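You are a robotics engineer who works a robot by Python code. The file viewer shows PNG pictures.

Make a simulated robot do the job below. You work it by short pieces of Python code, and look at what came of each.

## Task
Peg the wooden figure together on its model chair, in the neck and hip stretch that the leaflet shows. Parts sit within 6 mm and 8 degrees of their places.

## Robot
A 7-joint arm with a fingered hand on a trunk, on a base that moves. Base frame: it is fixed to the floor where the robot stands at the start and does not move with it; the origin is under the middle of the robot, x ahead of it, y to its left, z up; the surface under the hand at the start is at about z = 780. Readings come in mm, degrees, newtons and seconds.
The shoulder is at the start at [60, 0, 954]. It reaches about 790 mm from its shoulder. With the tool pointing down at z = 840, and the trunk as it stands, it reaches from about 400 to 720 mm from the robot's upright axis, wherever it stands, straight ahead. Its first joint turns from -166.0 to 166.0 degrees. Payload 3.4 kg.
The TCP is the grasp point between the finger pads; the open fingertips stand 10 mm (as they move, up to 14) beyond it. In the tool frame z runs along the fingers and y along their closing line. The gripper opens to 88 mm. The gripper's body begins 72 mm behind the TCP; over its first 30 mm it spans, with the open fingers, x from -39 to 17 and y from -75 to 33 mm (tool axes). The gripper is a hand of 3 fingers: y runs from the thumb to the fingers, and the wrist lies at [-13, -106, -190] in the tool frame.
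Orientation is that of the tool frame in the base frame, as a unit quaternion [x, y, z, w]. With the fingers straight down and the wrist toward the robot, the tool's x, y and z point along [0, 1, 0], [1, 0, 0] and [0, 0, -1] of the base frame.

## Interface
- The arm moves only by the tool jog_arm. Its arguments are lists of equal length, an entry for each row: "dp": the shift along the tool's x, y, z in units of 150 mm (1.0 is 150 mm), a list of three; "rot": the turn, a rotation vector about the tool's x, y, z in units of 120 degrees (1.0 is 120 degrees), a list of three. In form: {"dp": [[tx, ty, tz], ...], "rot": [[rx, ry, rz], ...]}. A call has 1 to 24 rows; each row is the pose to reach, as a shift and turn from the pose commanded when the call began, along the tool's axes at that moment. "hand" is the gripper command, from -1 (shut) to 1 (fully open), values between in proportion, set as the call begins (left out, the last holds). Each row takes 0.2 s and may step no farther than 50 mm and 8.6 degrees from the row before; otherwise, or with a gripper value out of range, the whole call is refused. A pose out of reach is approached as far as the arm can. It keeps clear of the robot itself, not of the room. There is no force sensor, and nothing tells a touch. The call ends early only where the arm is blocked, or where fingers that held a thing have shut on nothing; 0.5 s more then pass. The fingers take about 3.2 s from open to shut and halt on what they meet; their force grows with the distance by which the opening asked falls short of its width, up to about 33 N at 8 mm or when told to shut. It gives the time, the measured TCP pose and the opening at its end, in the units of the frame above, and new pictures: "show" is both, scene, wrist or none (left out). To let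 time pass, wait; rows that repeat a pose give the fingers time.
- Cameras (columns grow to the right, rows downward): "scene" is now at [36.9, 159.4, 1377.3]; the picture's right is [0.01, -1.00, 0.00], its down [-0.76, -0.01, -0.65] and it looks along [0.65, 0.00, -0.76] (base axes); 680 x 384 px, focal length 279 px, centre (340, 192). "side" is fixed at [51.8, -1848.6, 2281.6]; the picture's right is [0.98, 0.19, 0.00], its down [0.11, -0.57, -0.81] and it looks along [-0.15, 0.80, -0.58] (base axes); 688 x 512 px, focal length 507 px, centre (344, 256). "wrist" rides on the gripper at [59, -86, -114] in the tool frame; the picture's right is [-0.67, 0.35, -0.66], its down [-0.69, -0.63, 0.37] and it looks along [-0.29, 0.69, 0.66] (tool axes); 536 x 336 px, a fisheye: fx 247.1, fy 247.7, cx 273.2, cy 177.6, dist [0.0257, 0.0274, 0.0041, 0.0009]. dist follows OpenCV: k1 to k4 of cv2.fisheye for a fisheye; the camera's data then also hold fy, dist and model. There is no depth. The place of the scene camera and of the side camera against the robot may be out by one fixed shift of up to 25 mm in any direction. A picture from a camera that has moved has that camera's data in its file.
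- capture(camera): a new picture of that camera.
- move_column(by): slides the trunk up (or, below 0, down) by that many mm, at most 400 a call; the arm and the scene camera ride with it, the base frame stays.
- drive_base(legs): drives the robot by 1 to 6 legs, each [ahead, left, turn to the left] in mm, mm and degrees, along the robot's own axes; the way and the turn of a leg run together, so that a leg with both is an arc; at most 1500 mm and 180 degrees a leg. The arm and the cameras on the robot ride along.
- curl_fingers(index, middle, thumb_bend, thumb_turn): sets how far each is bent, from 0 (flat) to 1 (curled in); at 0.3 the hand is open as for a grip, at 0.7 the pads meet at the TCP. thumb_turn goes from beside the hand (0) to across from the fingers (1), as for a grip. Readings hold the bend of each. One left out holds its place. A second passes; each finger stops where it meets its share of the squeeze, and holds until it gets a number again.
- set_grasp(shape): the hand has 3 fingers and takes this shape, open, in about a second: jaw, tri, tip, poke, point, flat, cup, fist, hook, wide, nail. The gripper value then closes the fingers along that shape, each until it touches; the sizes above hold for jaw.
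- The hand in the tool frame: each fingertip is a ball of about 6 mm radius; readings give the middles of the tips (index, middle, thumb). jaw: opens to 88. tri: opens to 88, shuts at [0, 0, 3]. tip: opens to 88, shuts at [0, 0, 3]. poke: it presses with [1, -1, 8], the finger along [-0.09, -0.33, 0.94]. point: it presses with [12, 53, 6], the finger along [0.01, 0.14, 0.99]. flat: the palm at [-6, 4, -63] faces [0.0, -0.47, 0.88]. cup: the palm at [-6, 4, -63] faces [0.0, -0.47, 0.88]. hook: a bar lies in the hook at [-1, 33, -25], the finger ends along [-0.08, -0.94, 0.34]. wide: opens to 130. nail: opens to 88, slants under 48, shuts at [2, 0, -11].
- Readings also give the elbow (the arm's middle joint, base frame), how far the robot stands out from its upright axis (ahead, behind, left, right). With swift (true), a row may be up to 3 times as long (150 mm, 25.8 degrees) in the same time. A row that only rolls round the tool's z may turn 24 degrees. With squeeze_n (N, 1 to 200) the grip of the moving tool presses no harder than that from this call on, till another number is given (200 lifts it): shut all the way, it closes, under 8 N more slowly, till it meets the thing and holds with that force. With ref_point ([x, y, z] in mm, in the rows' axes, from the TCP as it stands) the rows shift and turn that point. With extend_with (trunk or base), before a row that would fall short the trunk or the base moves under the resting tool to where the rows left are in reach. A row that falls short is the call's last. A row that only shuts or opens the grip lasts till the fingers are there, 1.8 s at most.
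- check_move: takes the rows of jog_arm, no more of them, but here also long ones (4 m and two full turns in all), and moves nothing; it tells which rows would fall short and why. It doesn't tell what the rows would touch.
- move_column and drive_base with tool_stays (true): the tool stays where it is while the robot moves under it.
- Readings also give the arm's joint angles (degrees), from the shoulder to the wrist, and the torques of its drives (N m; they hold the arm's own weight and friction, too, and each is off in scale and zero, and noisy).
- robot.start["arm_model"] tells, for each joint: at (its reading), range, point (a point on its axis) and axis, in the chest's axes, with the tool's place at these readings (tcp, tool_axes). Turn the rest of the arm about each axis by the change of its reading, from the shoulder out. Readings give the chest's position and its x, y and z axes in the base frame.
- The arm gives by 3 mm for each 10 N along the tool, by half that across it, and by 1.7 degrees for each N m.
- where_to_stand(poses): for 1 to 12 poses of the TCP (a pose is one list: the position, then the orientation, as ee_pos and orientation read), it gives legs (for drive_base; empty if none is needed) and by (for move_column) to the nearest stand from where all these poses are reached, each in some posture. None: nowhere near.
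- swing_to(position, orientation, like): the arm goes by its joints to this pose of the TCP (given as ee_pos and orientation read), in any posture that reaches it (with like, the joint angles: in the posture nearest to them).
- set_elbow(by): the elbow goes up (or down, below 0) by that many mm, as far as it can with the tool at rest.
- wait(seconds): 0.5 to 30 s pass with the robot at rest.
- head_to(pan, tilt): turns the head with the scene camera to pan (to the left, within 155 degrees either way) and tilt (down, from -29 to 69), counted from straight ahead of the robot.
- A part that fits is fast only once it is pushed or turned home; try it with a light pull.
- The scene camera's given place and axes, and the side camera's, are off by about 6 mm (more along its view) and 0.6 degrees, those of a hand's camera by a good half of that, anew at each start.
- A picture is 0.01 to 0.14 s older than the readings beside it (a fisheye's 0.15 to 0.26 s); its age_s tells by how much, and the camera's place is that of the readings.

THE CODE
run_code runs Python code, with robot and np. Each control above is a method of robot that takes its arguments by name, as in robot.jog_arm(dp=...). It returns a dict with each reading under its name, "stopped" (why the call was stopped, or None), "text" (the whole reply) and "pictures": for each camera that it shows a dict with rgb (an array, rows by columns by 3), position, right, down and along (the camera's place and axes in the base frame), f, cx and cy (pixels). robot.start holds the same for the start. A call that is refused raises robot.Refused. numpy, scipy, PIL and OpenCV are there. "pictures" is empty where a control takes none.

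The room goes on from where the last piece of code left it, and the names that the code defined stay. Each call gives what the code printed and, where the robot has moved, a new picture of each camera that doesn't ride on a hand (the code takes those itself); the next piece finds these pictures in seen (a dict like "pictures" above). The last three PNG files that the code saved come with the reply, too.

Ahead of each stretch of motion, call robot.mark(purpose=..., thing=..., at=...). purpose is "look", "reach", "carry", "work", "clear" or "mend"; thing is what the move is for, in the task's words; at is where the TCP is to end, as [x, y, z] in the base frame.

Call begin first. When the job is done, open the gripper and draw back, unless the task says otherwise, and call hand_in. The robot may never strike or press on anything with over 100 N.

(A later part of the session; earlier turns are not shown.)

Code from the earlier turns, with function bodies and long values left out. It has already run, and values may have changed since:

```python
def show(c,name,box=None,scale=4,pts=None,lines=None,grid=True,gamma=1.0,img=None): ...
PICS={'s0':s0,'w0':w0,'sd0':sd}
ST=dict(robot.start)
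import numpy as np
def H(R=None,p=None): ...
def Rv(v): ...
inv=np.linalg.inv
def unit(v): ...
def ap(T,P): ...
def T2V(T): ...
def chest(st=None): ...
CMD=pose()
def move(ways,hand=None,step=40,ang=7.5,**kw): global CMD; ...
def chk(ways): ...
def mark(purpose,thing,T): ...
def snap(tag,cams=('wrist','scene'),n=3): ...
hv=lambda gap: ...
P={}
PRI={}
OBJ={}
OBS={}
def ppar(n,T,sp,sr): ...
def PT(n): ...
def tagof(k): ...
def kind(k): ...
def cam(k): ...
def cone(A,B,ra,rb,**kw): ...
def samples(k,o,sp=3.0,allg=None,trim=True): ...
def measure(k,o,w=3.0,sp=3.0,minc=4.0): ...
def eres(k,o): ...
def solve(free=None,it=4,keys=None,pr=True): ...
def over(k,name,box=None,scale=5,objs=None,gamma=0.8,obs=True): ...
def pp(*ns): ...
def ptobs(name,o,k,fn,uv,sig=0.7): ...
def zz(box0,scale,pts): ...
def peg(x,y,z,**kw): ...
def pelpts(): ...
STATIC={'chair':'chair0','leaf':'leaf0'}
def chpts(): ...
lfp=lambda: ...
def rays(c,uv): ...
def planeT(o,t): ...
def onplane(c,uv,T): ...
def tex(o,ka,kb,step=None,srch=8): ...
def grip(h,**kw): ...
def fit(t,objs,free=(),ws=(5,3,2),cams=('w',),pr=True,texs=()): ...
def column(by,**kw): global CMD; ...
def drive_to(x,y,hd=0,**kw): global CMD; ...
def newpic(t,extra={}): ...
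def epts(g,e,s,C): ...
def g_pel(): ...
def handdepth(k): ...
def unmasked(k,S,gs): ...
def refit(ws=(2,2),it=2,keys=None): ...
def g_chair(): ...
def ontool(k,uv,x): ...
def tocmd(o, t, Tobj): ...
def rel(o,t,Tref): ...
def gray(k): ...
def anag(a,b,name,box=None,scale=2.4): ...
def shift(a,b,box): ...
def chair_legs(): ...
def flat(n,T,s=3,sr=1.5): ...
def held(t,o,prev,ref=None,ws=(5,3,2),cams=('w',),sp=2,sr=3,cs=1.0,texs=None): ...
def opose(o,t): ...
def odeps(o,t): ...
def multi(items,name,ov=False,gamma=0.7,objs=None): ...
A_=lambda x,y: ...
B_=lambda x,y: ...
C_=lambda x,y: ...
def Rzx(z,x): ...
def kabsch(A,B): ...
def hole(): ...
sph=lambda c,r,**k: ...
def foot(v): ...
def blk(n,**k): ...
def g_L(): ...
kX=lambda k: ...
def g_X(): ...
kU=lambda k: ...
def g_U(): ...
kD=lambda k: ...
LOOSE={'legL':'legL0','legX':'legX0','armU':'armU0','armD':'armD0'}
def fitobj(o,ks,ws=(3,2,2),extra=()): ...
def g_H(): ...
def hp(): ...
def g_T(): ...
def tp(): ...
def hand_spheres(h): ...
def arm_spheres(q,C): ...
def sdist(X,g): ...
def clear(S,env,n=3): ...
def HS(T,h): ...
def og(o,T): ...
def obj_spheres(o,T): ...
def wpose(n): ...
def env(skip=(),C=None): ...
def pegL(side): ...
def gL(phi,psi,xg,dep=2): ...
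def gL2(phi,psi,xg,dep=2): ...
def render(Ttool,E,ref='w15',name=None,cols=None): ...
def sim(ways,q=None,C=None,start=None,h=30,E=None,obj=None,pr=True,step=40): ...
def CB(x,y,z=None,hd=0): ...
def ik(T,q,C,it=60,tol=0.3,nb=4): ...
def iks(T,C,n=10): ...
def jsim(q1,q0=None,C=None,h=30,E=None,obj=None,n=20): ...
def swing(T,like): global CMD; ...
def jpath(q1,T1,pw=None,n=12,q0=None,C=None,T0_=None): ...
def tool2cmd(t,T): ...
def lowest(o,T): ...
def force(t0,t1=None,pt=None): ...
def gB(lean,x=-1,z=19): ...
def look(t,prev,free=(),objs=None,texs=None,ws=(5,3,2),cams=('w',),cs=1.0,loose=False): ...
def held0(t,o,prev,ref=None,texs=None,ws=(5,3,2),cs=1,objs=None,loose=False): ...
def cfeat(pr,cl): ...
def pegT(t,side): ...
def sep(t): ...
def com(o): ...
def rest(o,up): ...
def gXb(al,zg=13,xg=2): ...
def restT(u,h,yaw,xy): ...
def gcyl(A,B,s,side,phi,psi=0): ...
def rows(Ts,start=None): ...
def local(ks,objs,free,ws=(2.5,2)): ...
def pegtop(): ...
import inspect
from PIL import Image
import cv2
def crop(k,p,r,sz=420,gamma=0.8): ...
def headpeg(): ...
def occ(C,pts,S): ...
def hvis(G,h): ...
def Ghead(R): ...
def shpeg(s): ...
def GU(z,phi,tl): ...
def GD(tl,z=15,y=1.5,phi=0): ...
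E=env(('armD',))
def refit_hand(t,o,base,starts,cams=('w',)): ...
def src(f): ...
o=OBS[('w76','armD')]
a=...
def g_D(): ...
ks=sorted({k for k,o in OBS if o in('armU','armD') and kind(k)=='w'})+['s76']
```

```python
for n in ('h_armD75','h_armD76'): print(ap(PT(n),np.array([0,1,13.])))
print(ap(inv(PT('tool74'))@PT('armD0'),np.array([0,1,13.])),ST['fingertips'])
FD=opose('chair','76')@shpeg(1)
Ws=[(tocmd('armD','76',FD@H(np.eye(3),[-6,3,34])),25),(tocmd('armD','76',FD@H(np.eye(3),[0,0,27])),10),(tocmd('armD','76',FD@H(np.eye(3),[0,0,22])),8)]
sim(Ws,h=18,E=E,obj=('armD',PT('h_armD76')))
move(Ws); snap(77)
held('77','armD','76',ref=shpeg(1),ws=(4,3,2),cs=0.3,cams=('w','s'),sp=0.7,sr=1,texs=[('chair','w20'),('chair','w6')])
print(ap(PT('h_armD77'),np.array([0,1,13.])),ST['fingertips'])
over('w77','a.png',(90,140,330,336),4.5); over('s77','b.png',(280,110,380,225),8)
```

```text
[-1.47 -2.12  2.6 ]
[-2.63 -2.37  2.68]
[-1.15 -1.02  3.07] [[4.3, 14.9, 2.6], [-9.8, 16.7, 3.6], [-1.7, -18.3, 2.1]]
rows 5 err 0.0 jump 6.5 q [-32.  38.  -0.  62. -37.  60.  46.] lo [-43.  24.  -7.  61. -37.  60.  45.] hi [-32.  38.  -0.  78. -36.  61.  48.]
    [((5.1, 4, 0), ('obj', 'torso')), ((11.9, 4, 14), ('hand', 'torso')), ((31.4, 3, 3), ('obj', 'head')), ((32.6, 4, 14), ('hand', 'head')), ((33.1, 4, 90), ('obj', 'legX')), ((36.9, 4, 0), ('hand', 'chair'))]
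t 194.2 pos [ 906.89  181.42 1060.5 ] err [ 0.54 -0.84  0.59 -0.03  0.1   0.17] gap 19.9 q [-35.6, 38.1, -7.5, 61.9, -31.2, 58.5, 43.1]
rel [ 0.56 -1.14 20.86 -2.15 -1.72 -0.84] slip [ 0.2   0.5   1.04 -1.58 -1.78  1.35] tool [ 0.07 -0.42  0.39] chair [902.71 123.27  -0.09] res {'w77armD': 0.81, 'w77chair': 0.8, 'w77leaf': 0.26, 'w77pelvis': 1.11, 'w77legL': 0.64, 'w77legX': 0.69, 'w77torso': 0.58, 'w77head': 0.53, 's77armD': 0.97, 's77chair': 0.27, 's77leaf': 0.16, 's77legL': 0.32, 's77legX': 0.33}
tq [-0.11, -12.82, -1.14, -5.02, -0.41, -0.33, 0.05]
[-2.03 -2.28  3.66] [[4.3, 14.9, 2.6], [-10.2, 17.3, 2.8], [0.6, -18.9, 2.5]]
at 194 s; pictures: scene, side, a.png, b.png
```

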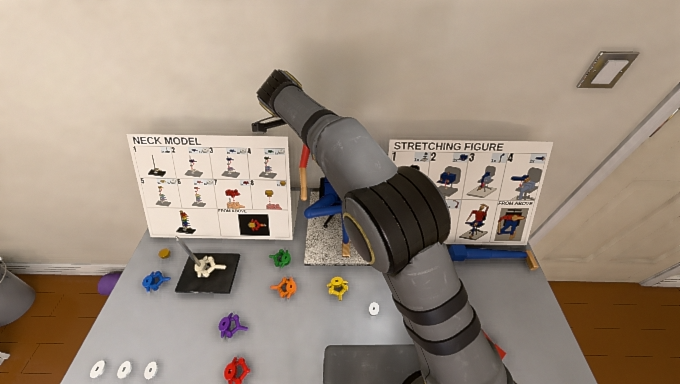

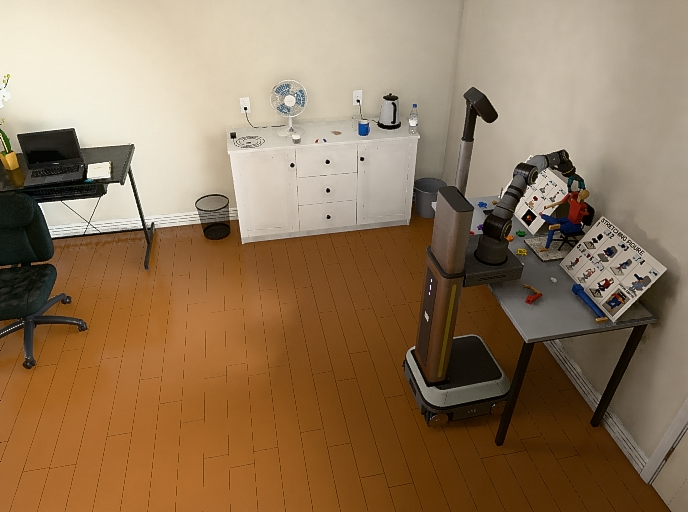

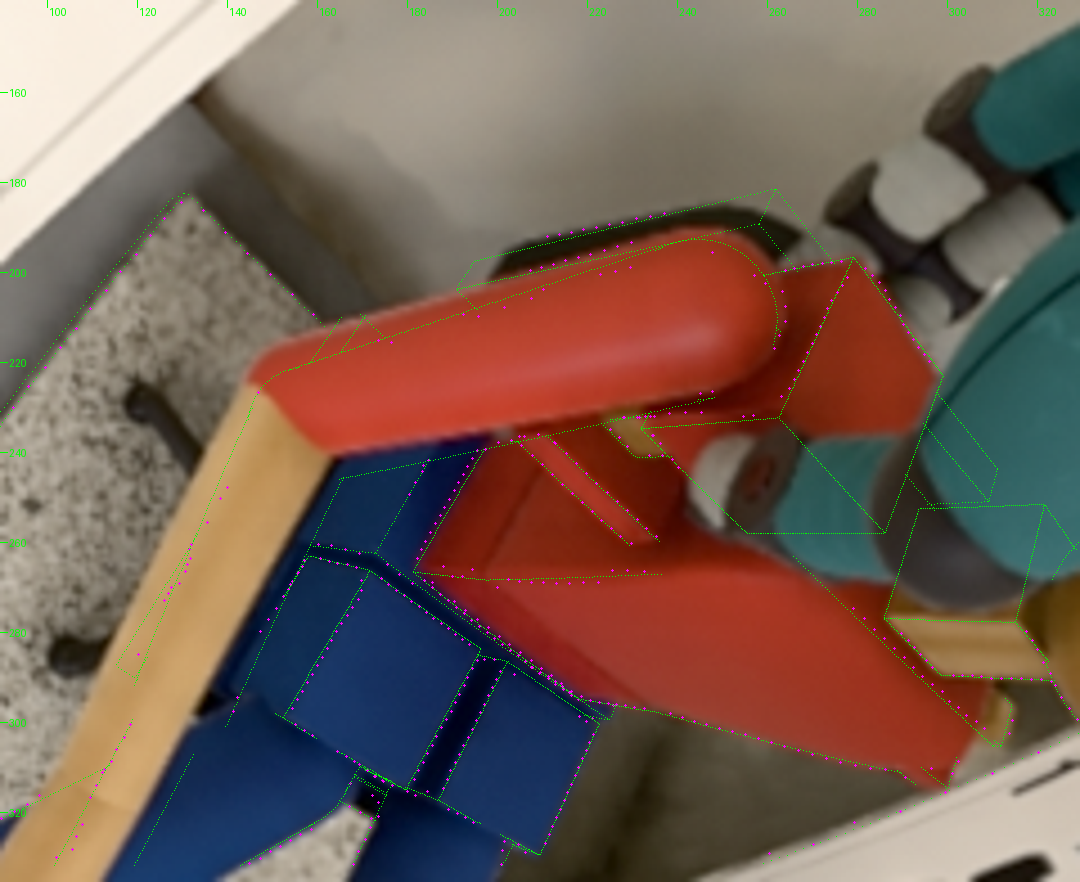

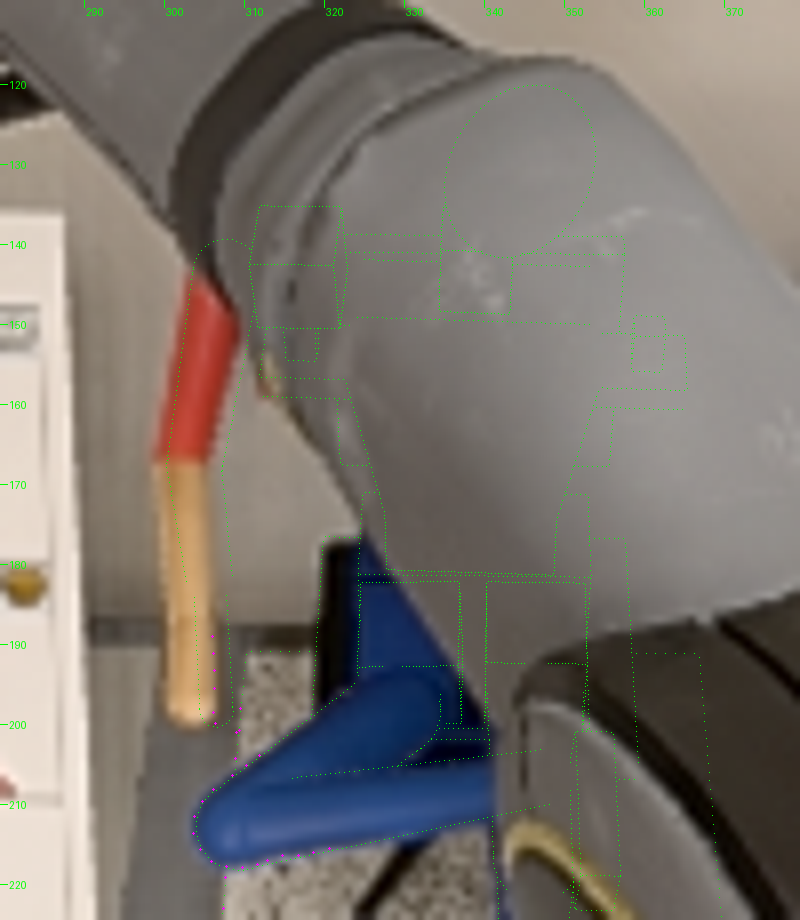

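```python
refit_hand('77','armD',PT('h_armD75'),[[0,0,0],[0,0,1.5],[0,0,-1.5]],cams=('w','s'))
for i in range(2): fit('77',['armD']+list(STATIC),['h_armD77','chair77'],ws=(3,2),cams=('w','s'),texs=[('chair','w20'),('chair','w6')],pr=False)
print(rel('armD','77',opose('chair','77')@shpeg(1)),P['tool77'],{k+oo:round(float(np.median(np.abs(eres(k,oo)))),2) for k,oo in OBS if tagof(k)=='77'})
print(ap(PT('h_armD77'),np.array([0,1,13.])))
over('w77','a.png',(90,140,330,336),4.5); over('w77','b.png',(190,180,310,290),9)
```

```text
[0, 0, 0] 201 156 0.4 [ 0.15 -0.35  0.56  0.67 -2.89  1.39]
[0, 0, 1.5] 201 156 0.4 [ 0.15 -0.35  0.56  0.67 -2.89  1.39]
[0, 0, -1.5] 201 156 0.4 [ 0.15 -0.35  0.56  0.67 -2.89  1.38]
[ 0.1  -0.15 21.23 -1.15 -0.87 -4.54] [ 0.08 -0.4   0.37 -0.11  0.1  -0.05] {'w77armD': 0.4, 'w77chair': 0.8, 'w77leaf': 0.28, 'w77pelvis': 1.75, 'w77legL': 0.61, 'w77legX': 0.7, 'w77torso': 0.58, 'w77head': 0.53, 's77armD': 0.18, 's77chair': 0.26, 's77leaf': 0.16, 's77legL': 0.31, 's77legX': 0.3}
[-1.41 -2.53  3.06]
at 194 s; pictures: a.png, b.png
```

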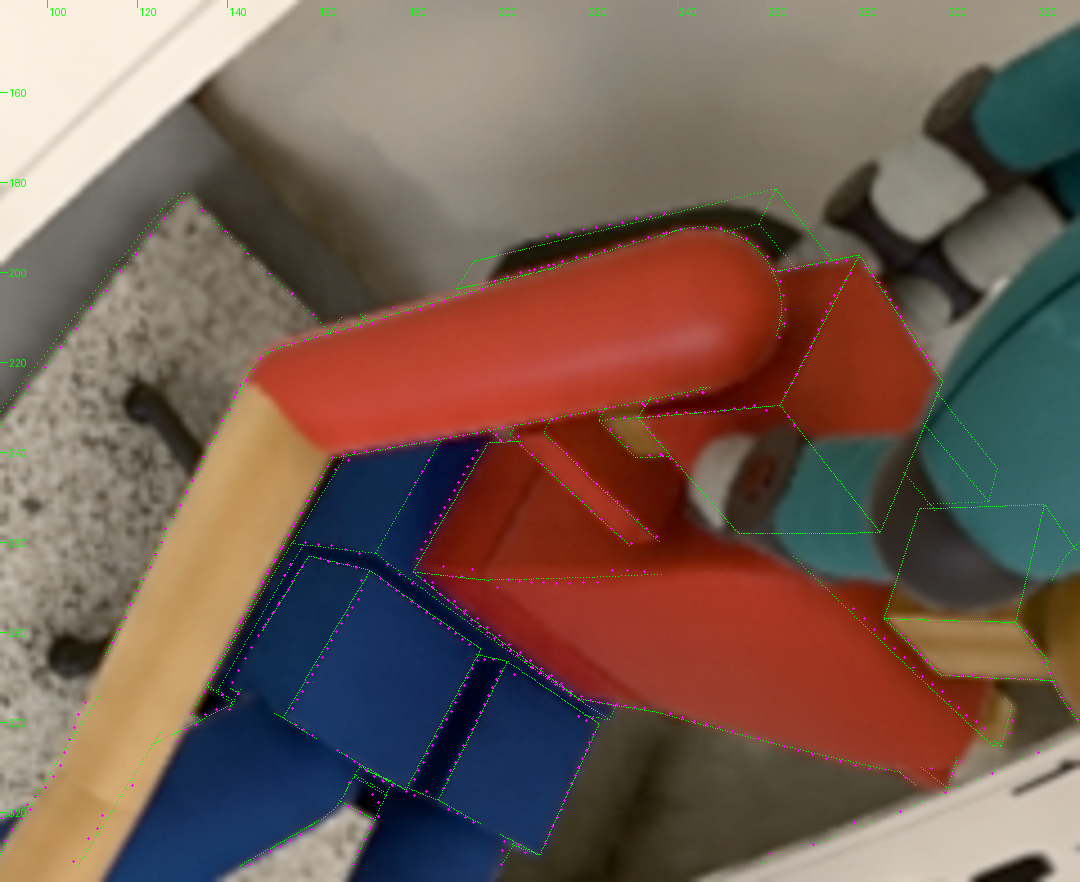

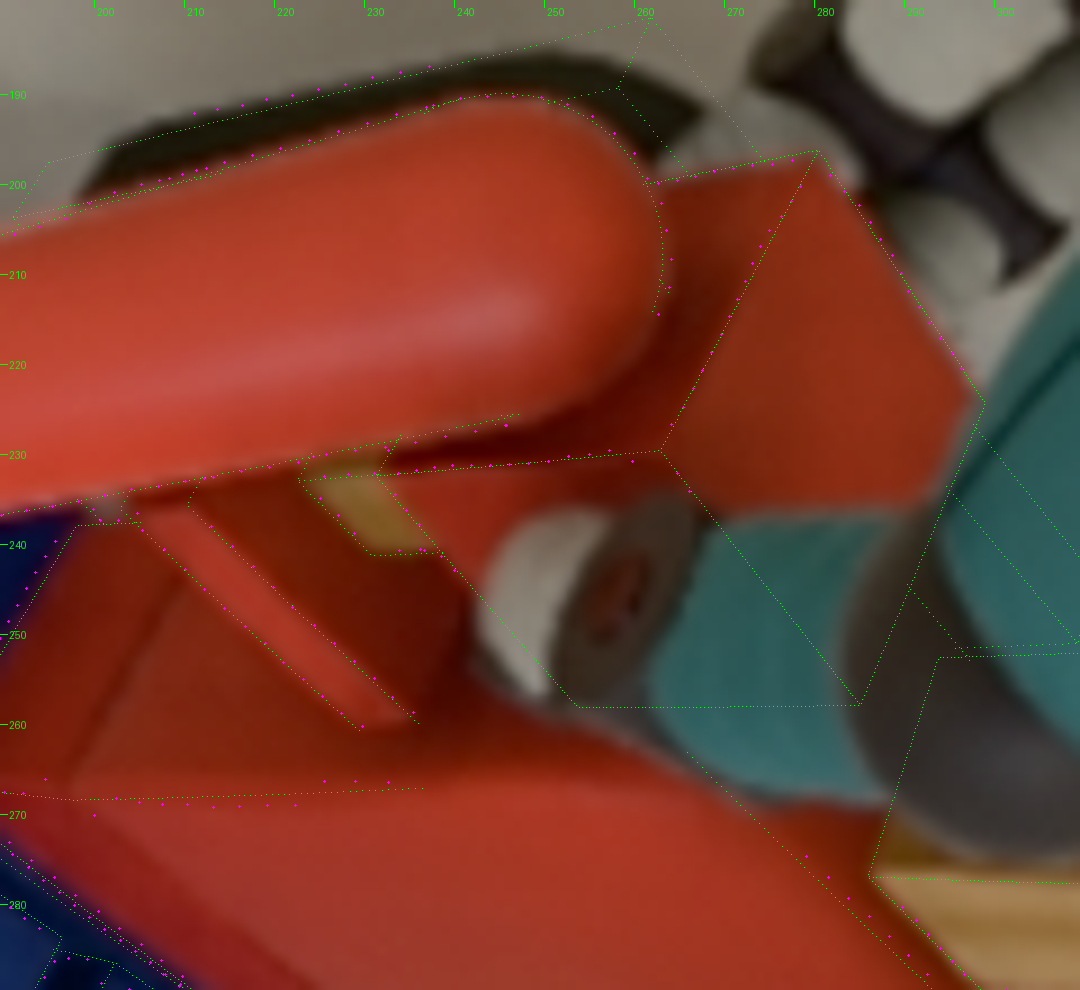

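```python
def heldD(t,prev,o='armD',ref=None,texs=[('chair','w20'),('chair','w6')],starts=([0,0,0],[0,0,2.5],[0,0,-2.5],[0,0,-5])):
    import io,contextlib
    with contextlib.redirect_stdout(io.StringIO()):
        held(t,o,prev,ref=ref,ws=(4,3),cs=0.3,cams=('w','s'),sp=1,sr=2,texs=texs)
        refit_hand(t,o,PT('h_'+o+prev),starts,cams=('w','s'))
        fit(t,[o]+list(STATIC),['h_'+o+t,'chair'+t],ws=(3,2,2),cams=('w','s'),texs=texs,pr=False)
    print('rel',rel(o,t,opose('chair',t)@ref),'slip',T2V(PT('h_'+o+t)@inv(PT('h_'+o+prev))),'tool',P['tool'+t][:3],'chair',T2V(opose('chair',t))[[0,1,5]],{k+oo:round(float(np.median(np.abs(eres(k,oo)))),2) for k,oo in OBS if tagof(k)==t})
FD=opose('chair','77')@shpeg(1)
move([(tocmd('armD','77',FD@H(Rv([0,-0.3,-1.5]),[0,0.2,20.7])),8),(tocmd('armD','77',FD@H(Rv([0,-0.3,-1.5]),[0,0.2,18.5])),8)]); snap(78)
heldD('78','77',ref=shpeg(1)); over('w78','a.png',(90,140,330,336),4.5)
```

```text
t 195.1 pos [ 906.72  182.26 1058.3 ] err [ 0.5  -0.18  1.08  0.06  0.03 -0.04] gap 19.9 q [-34.2, 36.6, -6.3, 64.3, -29.9, 55.6, 40.5]
rel [ 0.36  0.26 19.7   0.28 -0.33 -1.9 ] slip [-0.21  0.21  0.27  0.12  0.3  -0.03] tool [-0.14 -0.54  1.14] chair [902.74 123.54   0.02] {'w78armD': 0.36, 'w78chair': 0.71, 'w78leaf': 0.13, 'w78pelvis': 1.81, 'w78legL': 0.62, 'w78legX': 0.61, 'w78torso': 0.51, 'w78head': 0.56, 's78armD': 0.35, 's78chair': 0.2, 's78leaf': 0.16, 's78legL': 0.22, 's78legX': 0.28}
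at 195 s; pictures: scene, side, a.png
```

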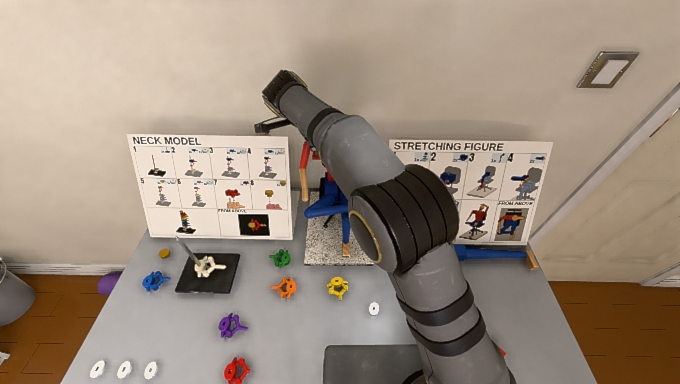

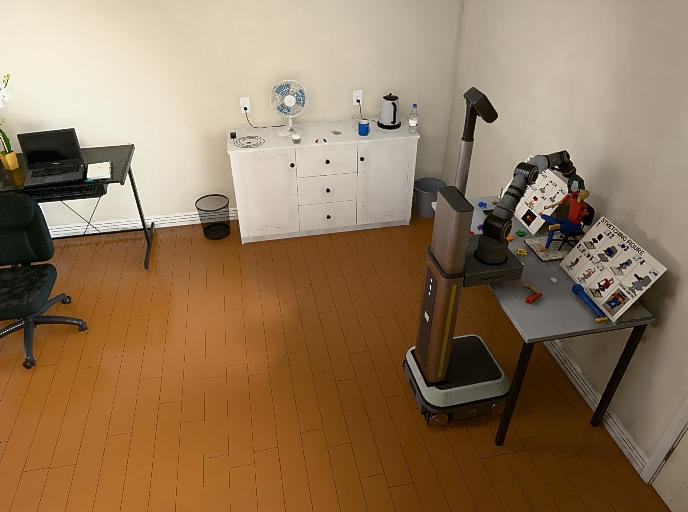

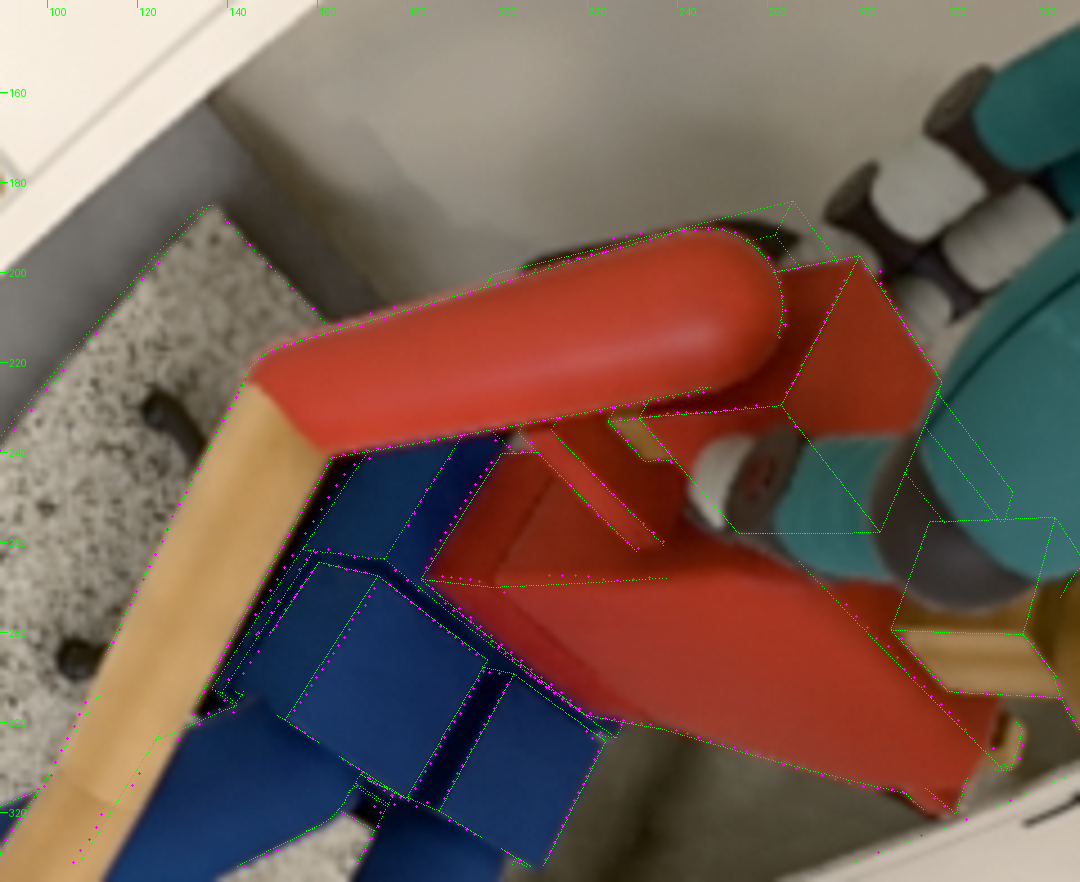

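```python
FD=opose('chair','78')@shpeg(1); Rr=Rv([0.2,-0.3,-1.3])
move([(tocmd('armD','78',FD@H(Rr,[0.1,0.1,18.2])),8),(tocmd('armD','78',FD@H(Rr,[0.1,0.1,12])),2.2)]); snap(79)
heldD('79','78',ref=shpeg(1)); print(force('78')); over('w79','a.png',(90,140,330,336),4.5)
```

```text
t 196.3 pos [ 905.53  181.8  1051.5 ] err [-0.32 -0.59  1.99  0.07  0.16 -0.08] gap 20.0 q [-34.2, 36.5, -6.4, 65.9, -30.2, 54.0, 40.8]
rel [ 0.17 -0.72 11.86  0.65  0.02  0.91] slip [-0.04 -0.39 -0.65 -0.31  0.22 -2.17] tool [ 0.68 -0.63 -0.11] chair [902.62 123.87   0.01] {'w79armD': 0.38, 'w79chair': 0.7, 'w79leaf': 0.12, 'w79pelvis': 1.4, 'w79legL': 0.6, 'w79legX': 0.71, 'w79torso': 0.49, 'w79head': 0.47, 's79armD': 0.45, 's79chair': 0.22, 's79leaf': 0.17, 's79legL': 0.18, 's79legX': 0.3}
[-0.62  0.58  0.47]
at 196 s; pictures: scene, side, a.png
```

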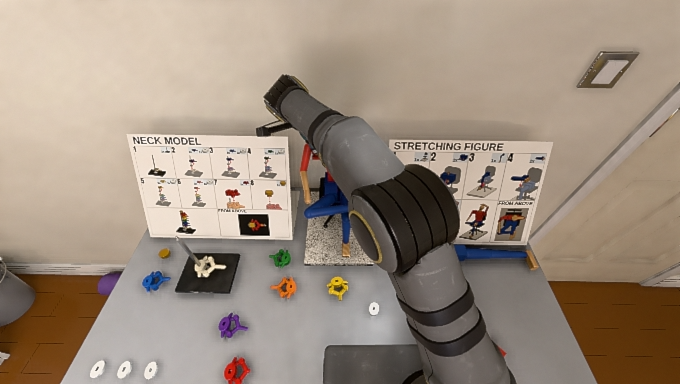

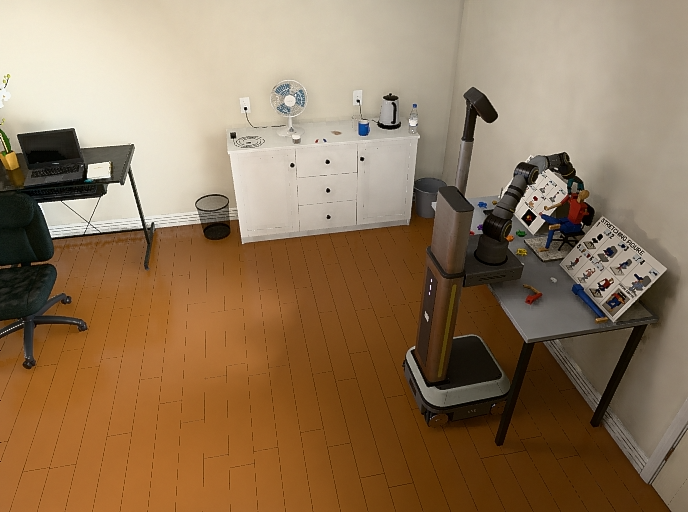

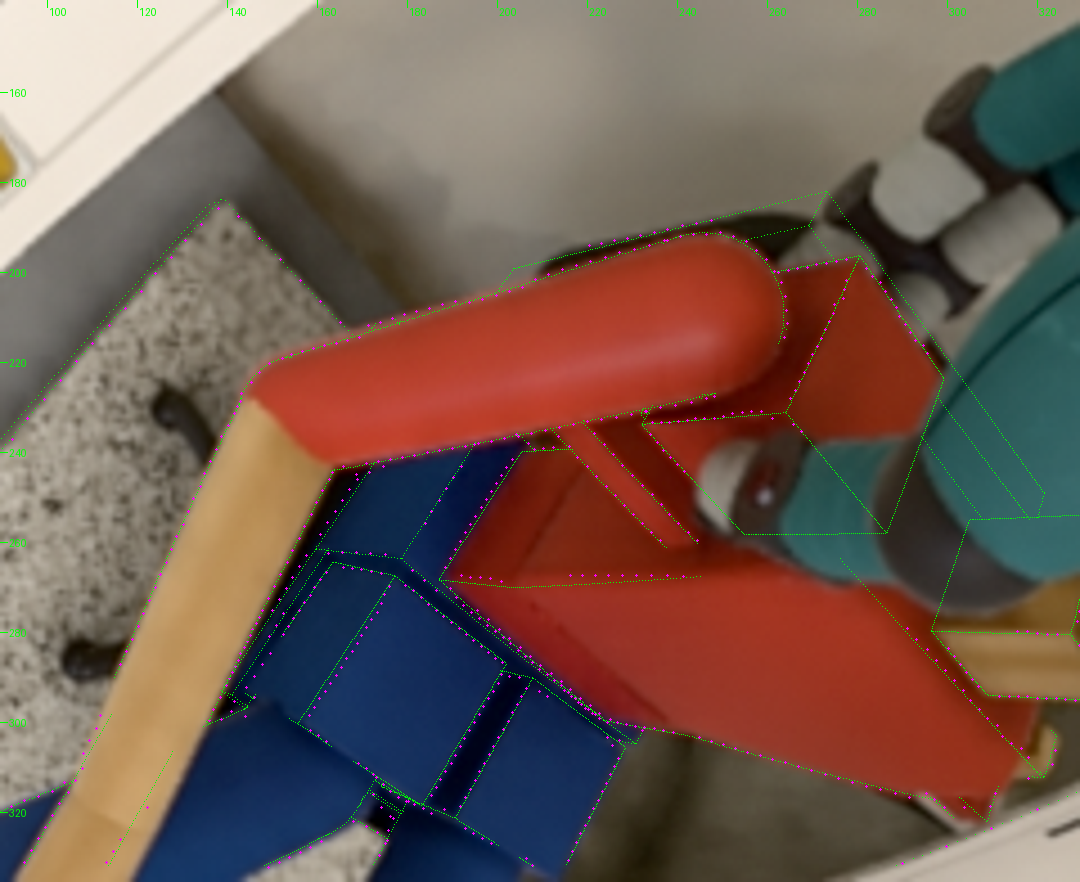

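```python
T0c=CMD.copy(); ax=FD[:3,2]
move([(H(np.eye(3),-ax*10+[0,0.3,0])@T0c,3.5),(H(np.eye(3),-ax*14+[0,0.3,0])@T0c,2.1)]); snap(80)
heldD('80','79',ref=shpeg(1)); print(force('78')); over('w80','a.png',(90,140,350,336),4.2); over('s80','b.png',(280,110,380,225),8)
```

```text
t 197.7 pos [ 906.22  182.37 1040.3 ] err [ 0.52 -0.42  4.79  0.1  -0.1  -0.06] gap 19.9 q [-34.5, 37.0, -6.7, 67.3, -30.7, 52.2, 42.1]
rel [ 0.3  -0.82  0.18 -0.8   0.38  0.47] slip [-0.2   0.25 -0.27  0.52 -1.53  0.3 ] tool [-0.14 -0.24 -0.51] chair [902.69 123.98   0.02] {'w80armD': 0.37, 'w80chair': 0.74, 'w80leaf': 0.25, 'w80pelvis': 1.57, 'w80legL': 0.53, 'w80legX': 0.92, 'w80torso': 0.42, 'w80head': 0.68, 's80armD': 0.38, 's80chair': 0.21, 's80leaf': 0.17, 's80legL': 0.18, 's80legX': 0.24}
[0.44 0.69 4.59]
at 198 s; pictures: scene, side, a.png, b.png
```

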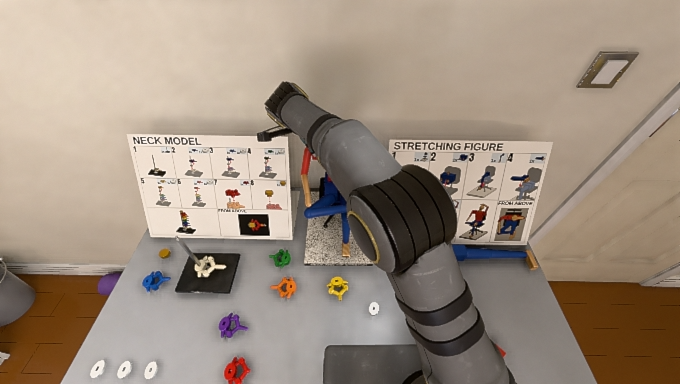

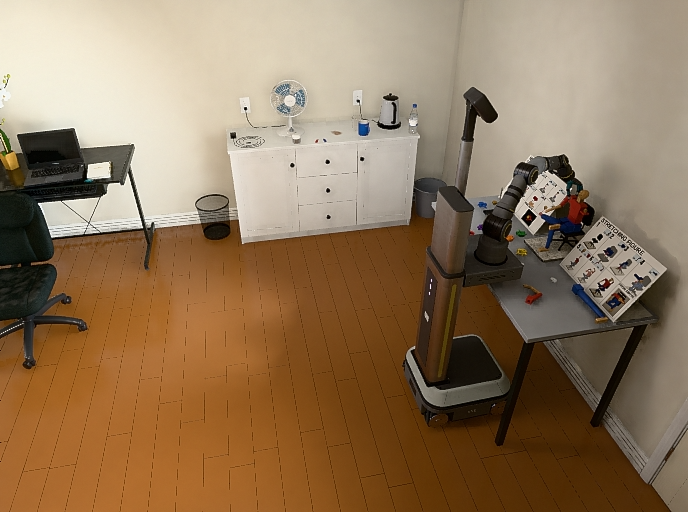

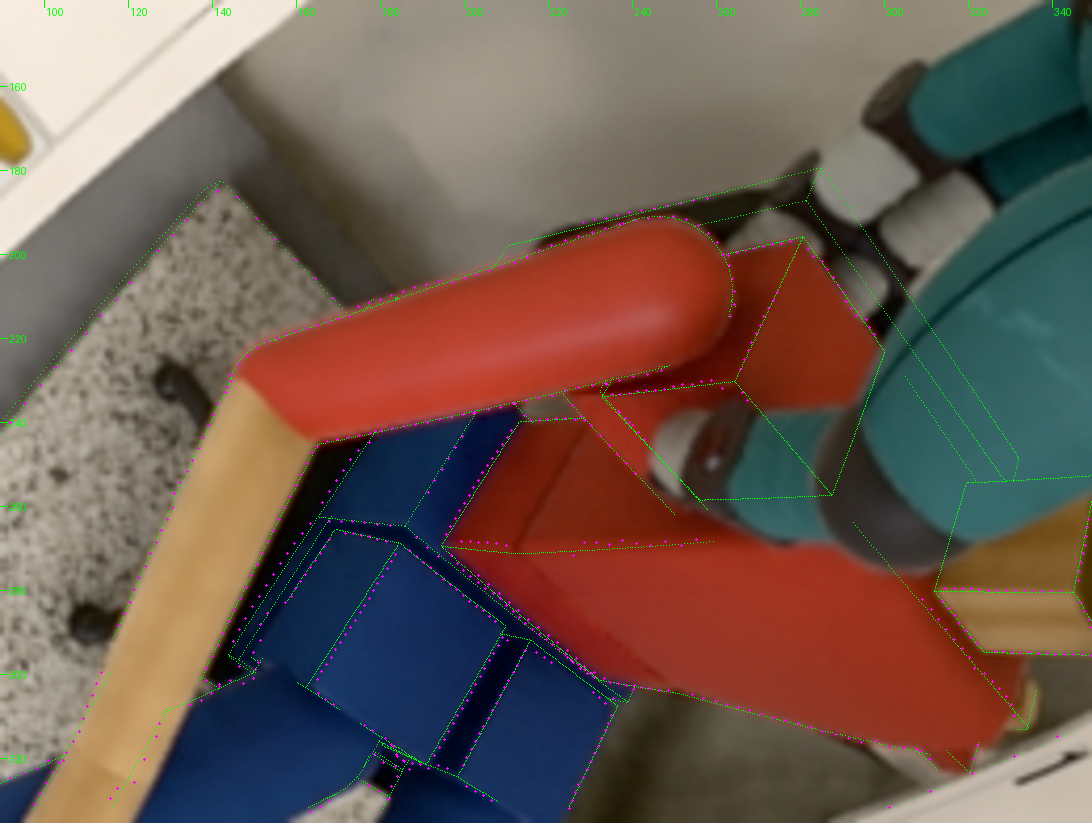

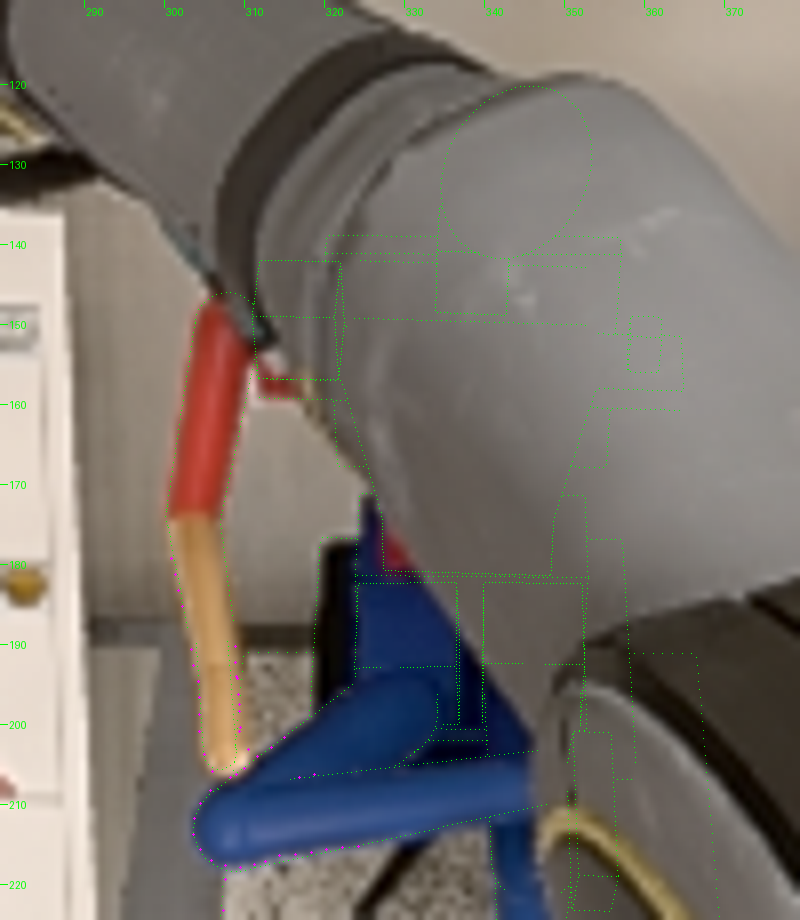

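```python
ppar('m_armD',inv(opose('chair','80'))@opose('armD','80'),0.7,2.5); STATIC['armD']='m_armD'; LOOSE.pop('armD')
Up=PT('armU0'); gU=og('armU',np.eye(4)); A0=np.array([0,P['Ug'][0],25.2]); A1=np.array(P['Ug'][1:4]); axu=unit(A1-A0)
Gu=GU(43.5,-15,0)@H(np.eye(3),[0,0,-0.5]); TU=Up@Gu; PU=TU@H(np.eye(3),[0,0,-50]); E=env()
print(clear(HS(TU,21),env(('armU',)),3))
R1=H(np.eye(3),[0,0,2])@CMD@H(np.eye(3),[0,0,-48]); R2=H(np.eye(3),[-85,0,5])@R1
q2,e=ik(R2,ST['joint angles'],chest(),nb=0); qu,e=ik(PU,[70,42,20,114,-5,65,-155],chest(),nb=0); print(q2.round(),qu.round(),ik(TU,qu,chest(),nb=0))
tr=jsim(qu,q2,h=24,E=E)
M1=tr[6].copy(); M1[:3,3]=[770,50,1040]; M2=tr[13].copy(); M2[:3,3]=[670,-130,940]
q=sim([(R1,16),R2,M1,M2,PU,TU],h=24,E=env(('armU',))); r=chk([R1,R2,M1,M2,PU,TU])
FU=opose('chair','80')@shpeg(-1)
for C in (chest(),CB(250,-40)): print([a.astype(int).tolist() for a in iks(FU@Gu,C,8)],[a.astype(int).tolist() for a in iks(H(np.eye(3),[-70,-20,40])@FU@Gu,C,8)])
```

```text
[(2.1, 'table', 28), (128.9, 'straight', 62), (150.0, 'wa2', 41)]
[-44.  20.  -8.  84. -35.  57.  49.] [  70.   44.   21.  107.   -4.   80. -157.] (array([  69.54,   51.79,   18.88,  106.67,   -5.73,   73.52, -157.45]), np.float64(0.018086990498019356))
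[[821.0, 193.0, 1089.0], [815.0, 28.0, 1014.0], [760.0, -109.0, 958.0], [679.0, -199.0, 911.0], [595.0, -234.0, 869.0], [534.0, -221.0, 845.0]]
    [((1.1, 2, 24), ('hand', 'head')), ((7.6, 3, 7), ('hand', 'torso')), ((31.0, 1, 3), ('hand', 'armD')), ((36.3, 20, 28), ('hand', 'armU')), ((40.5, 5, 21), ('hand', 'leaf')), ((50.0, 20, 28), ('hand', 'table'))]
rows 33 err 0.1 jump 10.7 q [  66.   51.   15.  107.   -3.   73. -160.] lo [ -38.   19.   -7.   58.  -38.   52. -163.] hi [ 66.  51.  15. 115.  10.  80.  51.]
    [((1.5, 32, 28), ('hand', 'table')), ((2.3, 0, 28), ('hand', 'armD')), ((11.7, 0, 28), ('hand', 'torso')), ((24.8, 0, 14), ('hand', 'chair')), ((27.1, 9, 21), ('hand', 'head')), ((39.4, 1, 7), ('hand', 'wall'))]
every row is in reach
fingertips at the last pose, as now bent (base frame): [[553.0, 27.0, 798.0], [562.0, 38.0, 797.0], [580.0, 7.0, 791.0]]
[[7, 33, 0, 116, -54, -85, -56], [-109, -84, -102, 116, 82, 27, 106], [57, 53, 56, 116, -76, -56, -71]] [[13, 17, 0, 133, -58, -88, -55], [-92, -84, -94, 133, 82, 21, 109], [-93, -74, -97, 133, -91, -30, -73], [83, 55, 77, 133, -82, -46, -71]]
[[6, 43, 0, 98, -53, -80, -50], [59, 116, 101, 98, 156, -15, 11], [35, 50, 38, 98, -71, -62, -59]] [[10, 26, 0, 117, -57, -83, -51], [-105, -84, -95, 117, 75, 22, 118], [-106, -80, -97, 117, -100, -25, -65], [57, 41, 54, 117, -73, -61, -62]]
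at 198 s; pictures: scene, side
```

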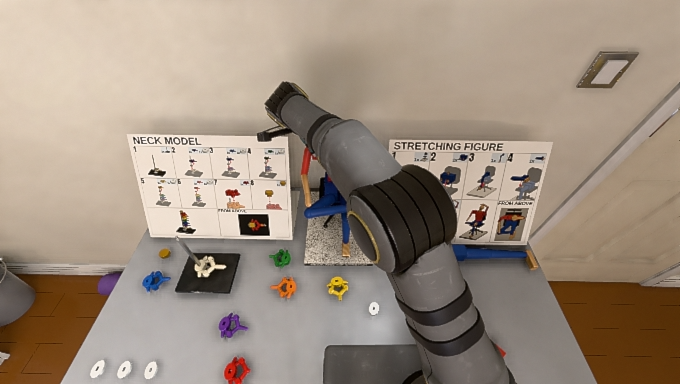

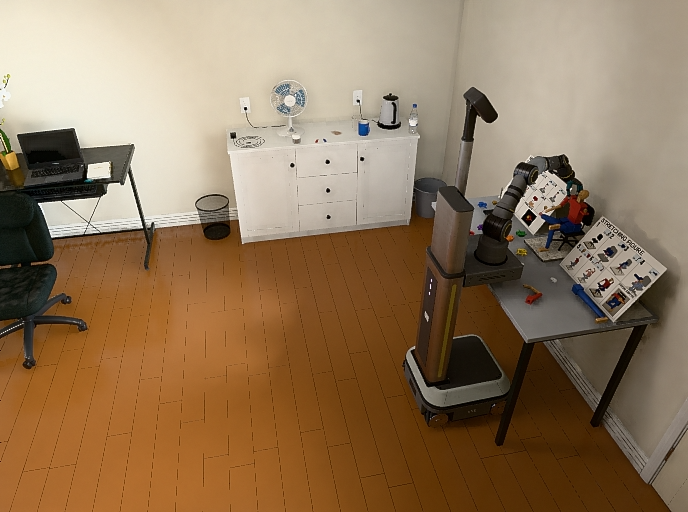

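```python
mark('clear','hanging arm',R1)
grip(hv(43))
R0=H(np.eye(3),[-1.5,0,2])@CMD@H(np.eye(3),[0,0,-10]); R1=H(np.eye(3),[-2,0,2])@CMD@H(np.eye(3),[0,0,-48]); R2=H(np.eye(3),[-100,0,0])@R1
move([(R0,12),(R1,19)]); snap(81)
look('81','80',free=['m_armD'],cams=('w','s'),cs=0.3,ws=(6,4,3,2),texs=[('chair','w20'),('chair','w6')]); rr=rel('armD','81',opose('chair','81')@shpeg(1)); print(rr)
over('w81','a.png',(60,140,360,336),3.6)
```

```text
t 199.2 stopped None gap 42.6 tips [[3.8, 26.6, 4.3], [-8.3, 27.9, 3.1], [0.7, -28.5, 2.4]] err [-0.43 -0.11  2.49  0.01  0.25 -0.1 ]
t 200.8 pos [ 903.98  192.57 1087.6 ] err [ 0.13 -0.6   3.22  0.01  0.25 -0.1 ] gap 42.4 q [-34.5, 37.1, -5.5, 58.3, -28.9, 60.6, 38.0]
tool [ 0.26 -0.28 -2.99  0.   -0.   -0.05] chair [902.67 124.1    0.08] res {'w81chair': 0.67, 'w81leaf': 0.07, 'w81pelvis': 1.17, 'w81legL': 0.44, 'w81legX': 0.67, 'w81torso': 0.56, 'w81head': 0.73, 'w81armD': 0.28, 's81chair': 0.23, 's81leaf': 0.15, 's81legL': 0.25, 's81legX': 0.19, 's81armD': 0.28}
m_armD [  1.09  55.22 124.03  -1.66  -0.31  -0.85] +- [0.18 0.23 0.33 0.22 0.26 0.23]
[ 0.21 -0.32  1.5  -1.85 -0.92  1.09]
at 201 s; pictures: scene, side, a.png
```

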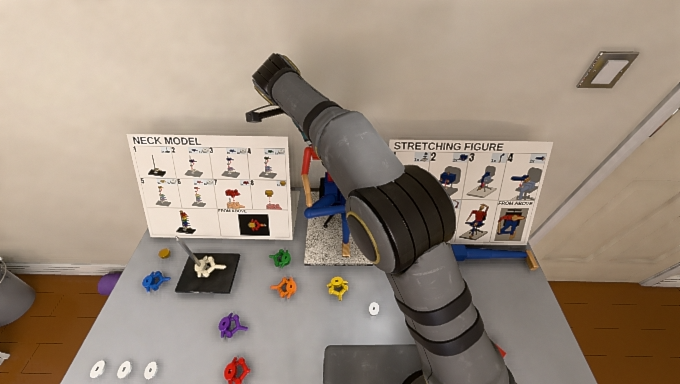

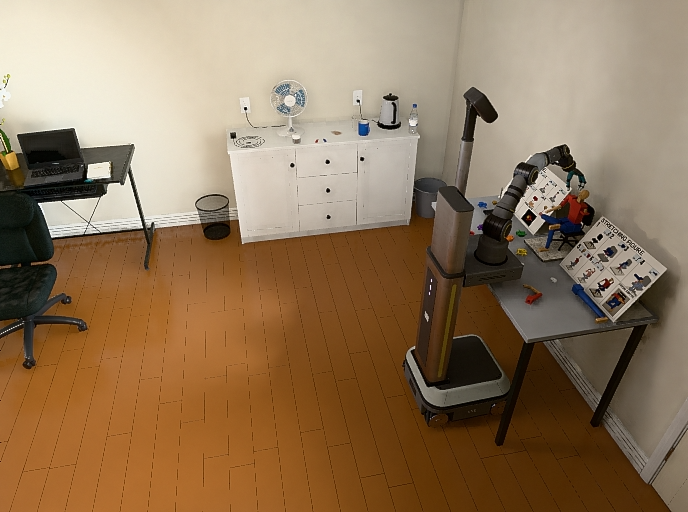

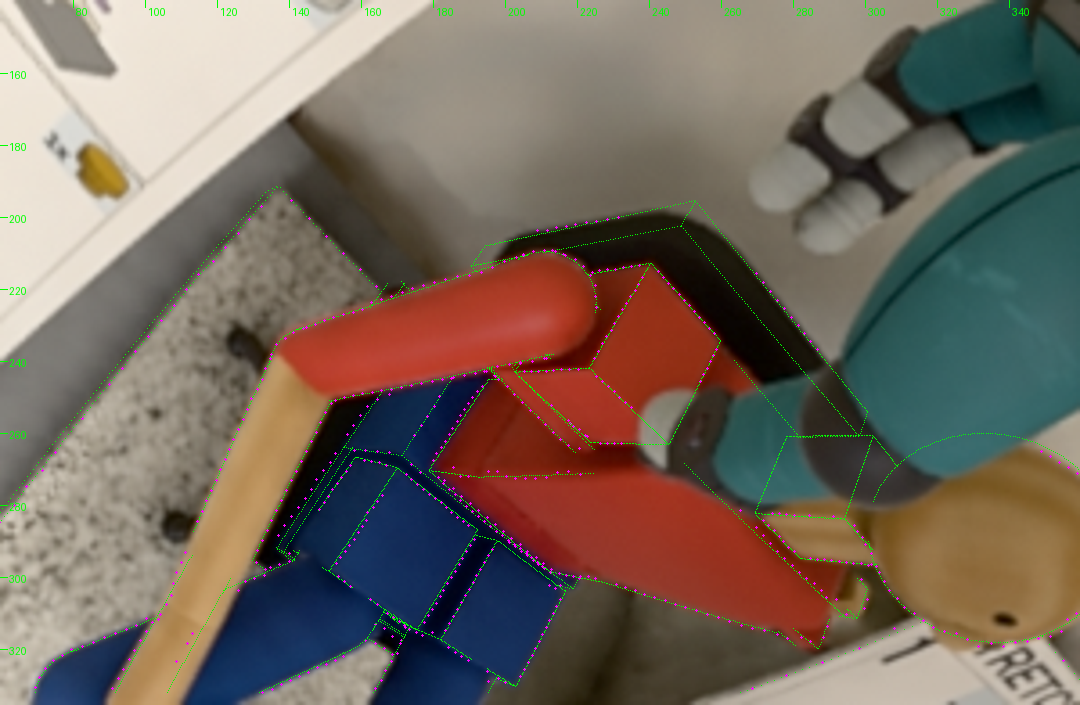

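```python
mark('reach','raised arm',TU)
r=chk([R2,M1,M2,PU,TU])
if 'every row' in r['text']:
    move([R2,M1,M2,PU],hand=hv(32)); snap(82); newpic('82',LOOSE)
    fit('82',['armU'],[],cams=('w',),pr=False); print(P['tool82'],np.median(np.abs(eres('w82','armU'))))
    over('w82','a.png',(0,0,536,336),2); show(cam('s82'),'b.png',(280,100,400,270),6,img=PICS['s82']['rgb'])
```

```text
every row is in reach
fingertips at the last pose, as now bent (base frame): [[544.0, 35.0, 800.0], [552.0, 45.0, 800.0], [586.0, 1.0, 789.0]]
t 207.9 pos [ 533.95 -222.29  846.6 ] err [ 0.17 -0.87  1.6   0.41 -0.29  0.02] gap 32.5 q [48.1, 42.2, -4.9, 106.6, 10.9, 81.9, -171.1]
[-0.07  0.94  1.03  0.04  0.01 -0.06] 0.37749004958149596
at 208 s; pictures: scene, side, a.png, b.png
```

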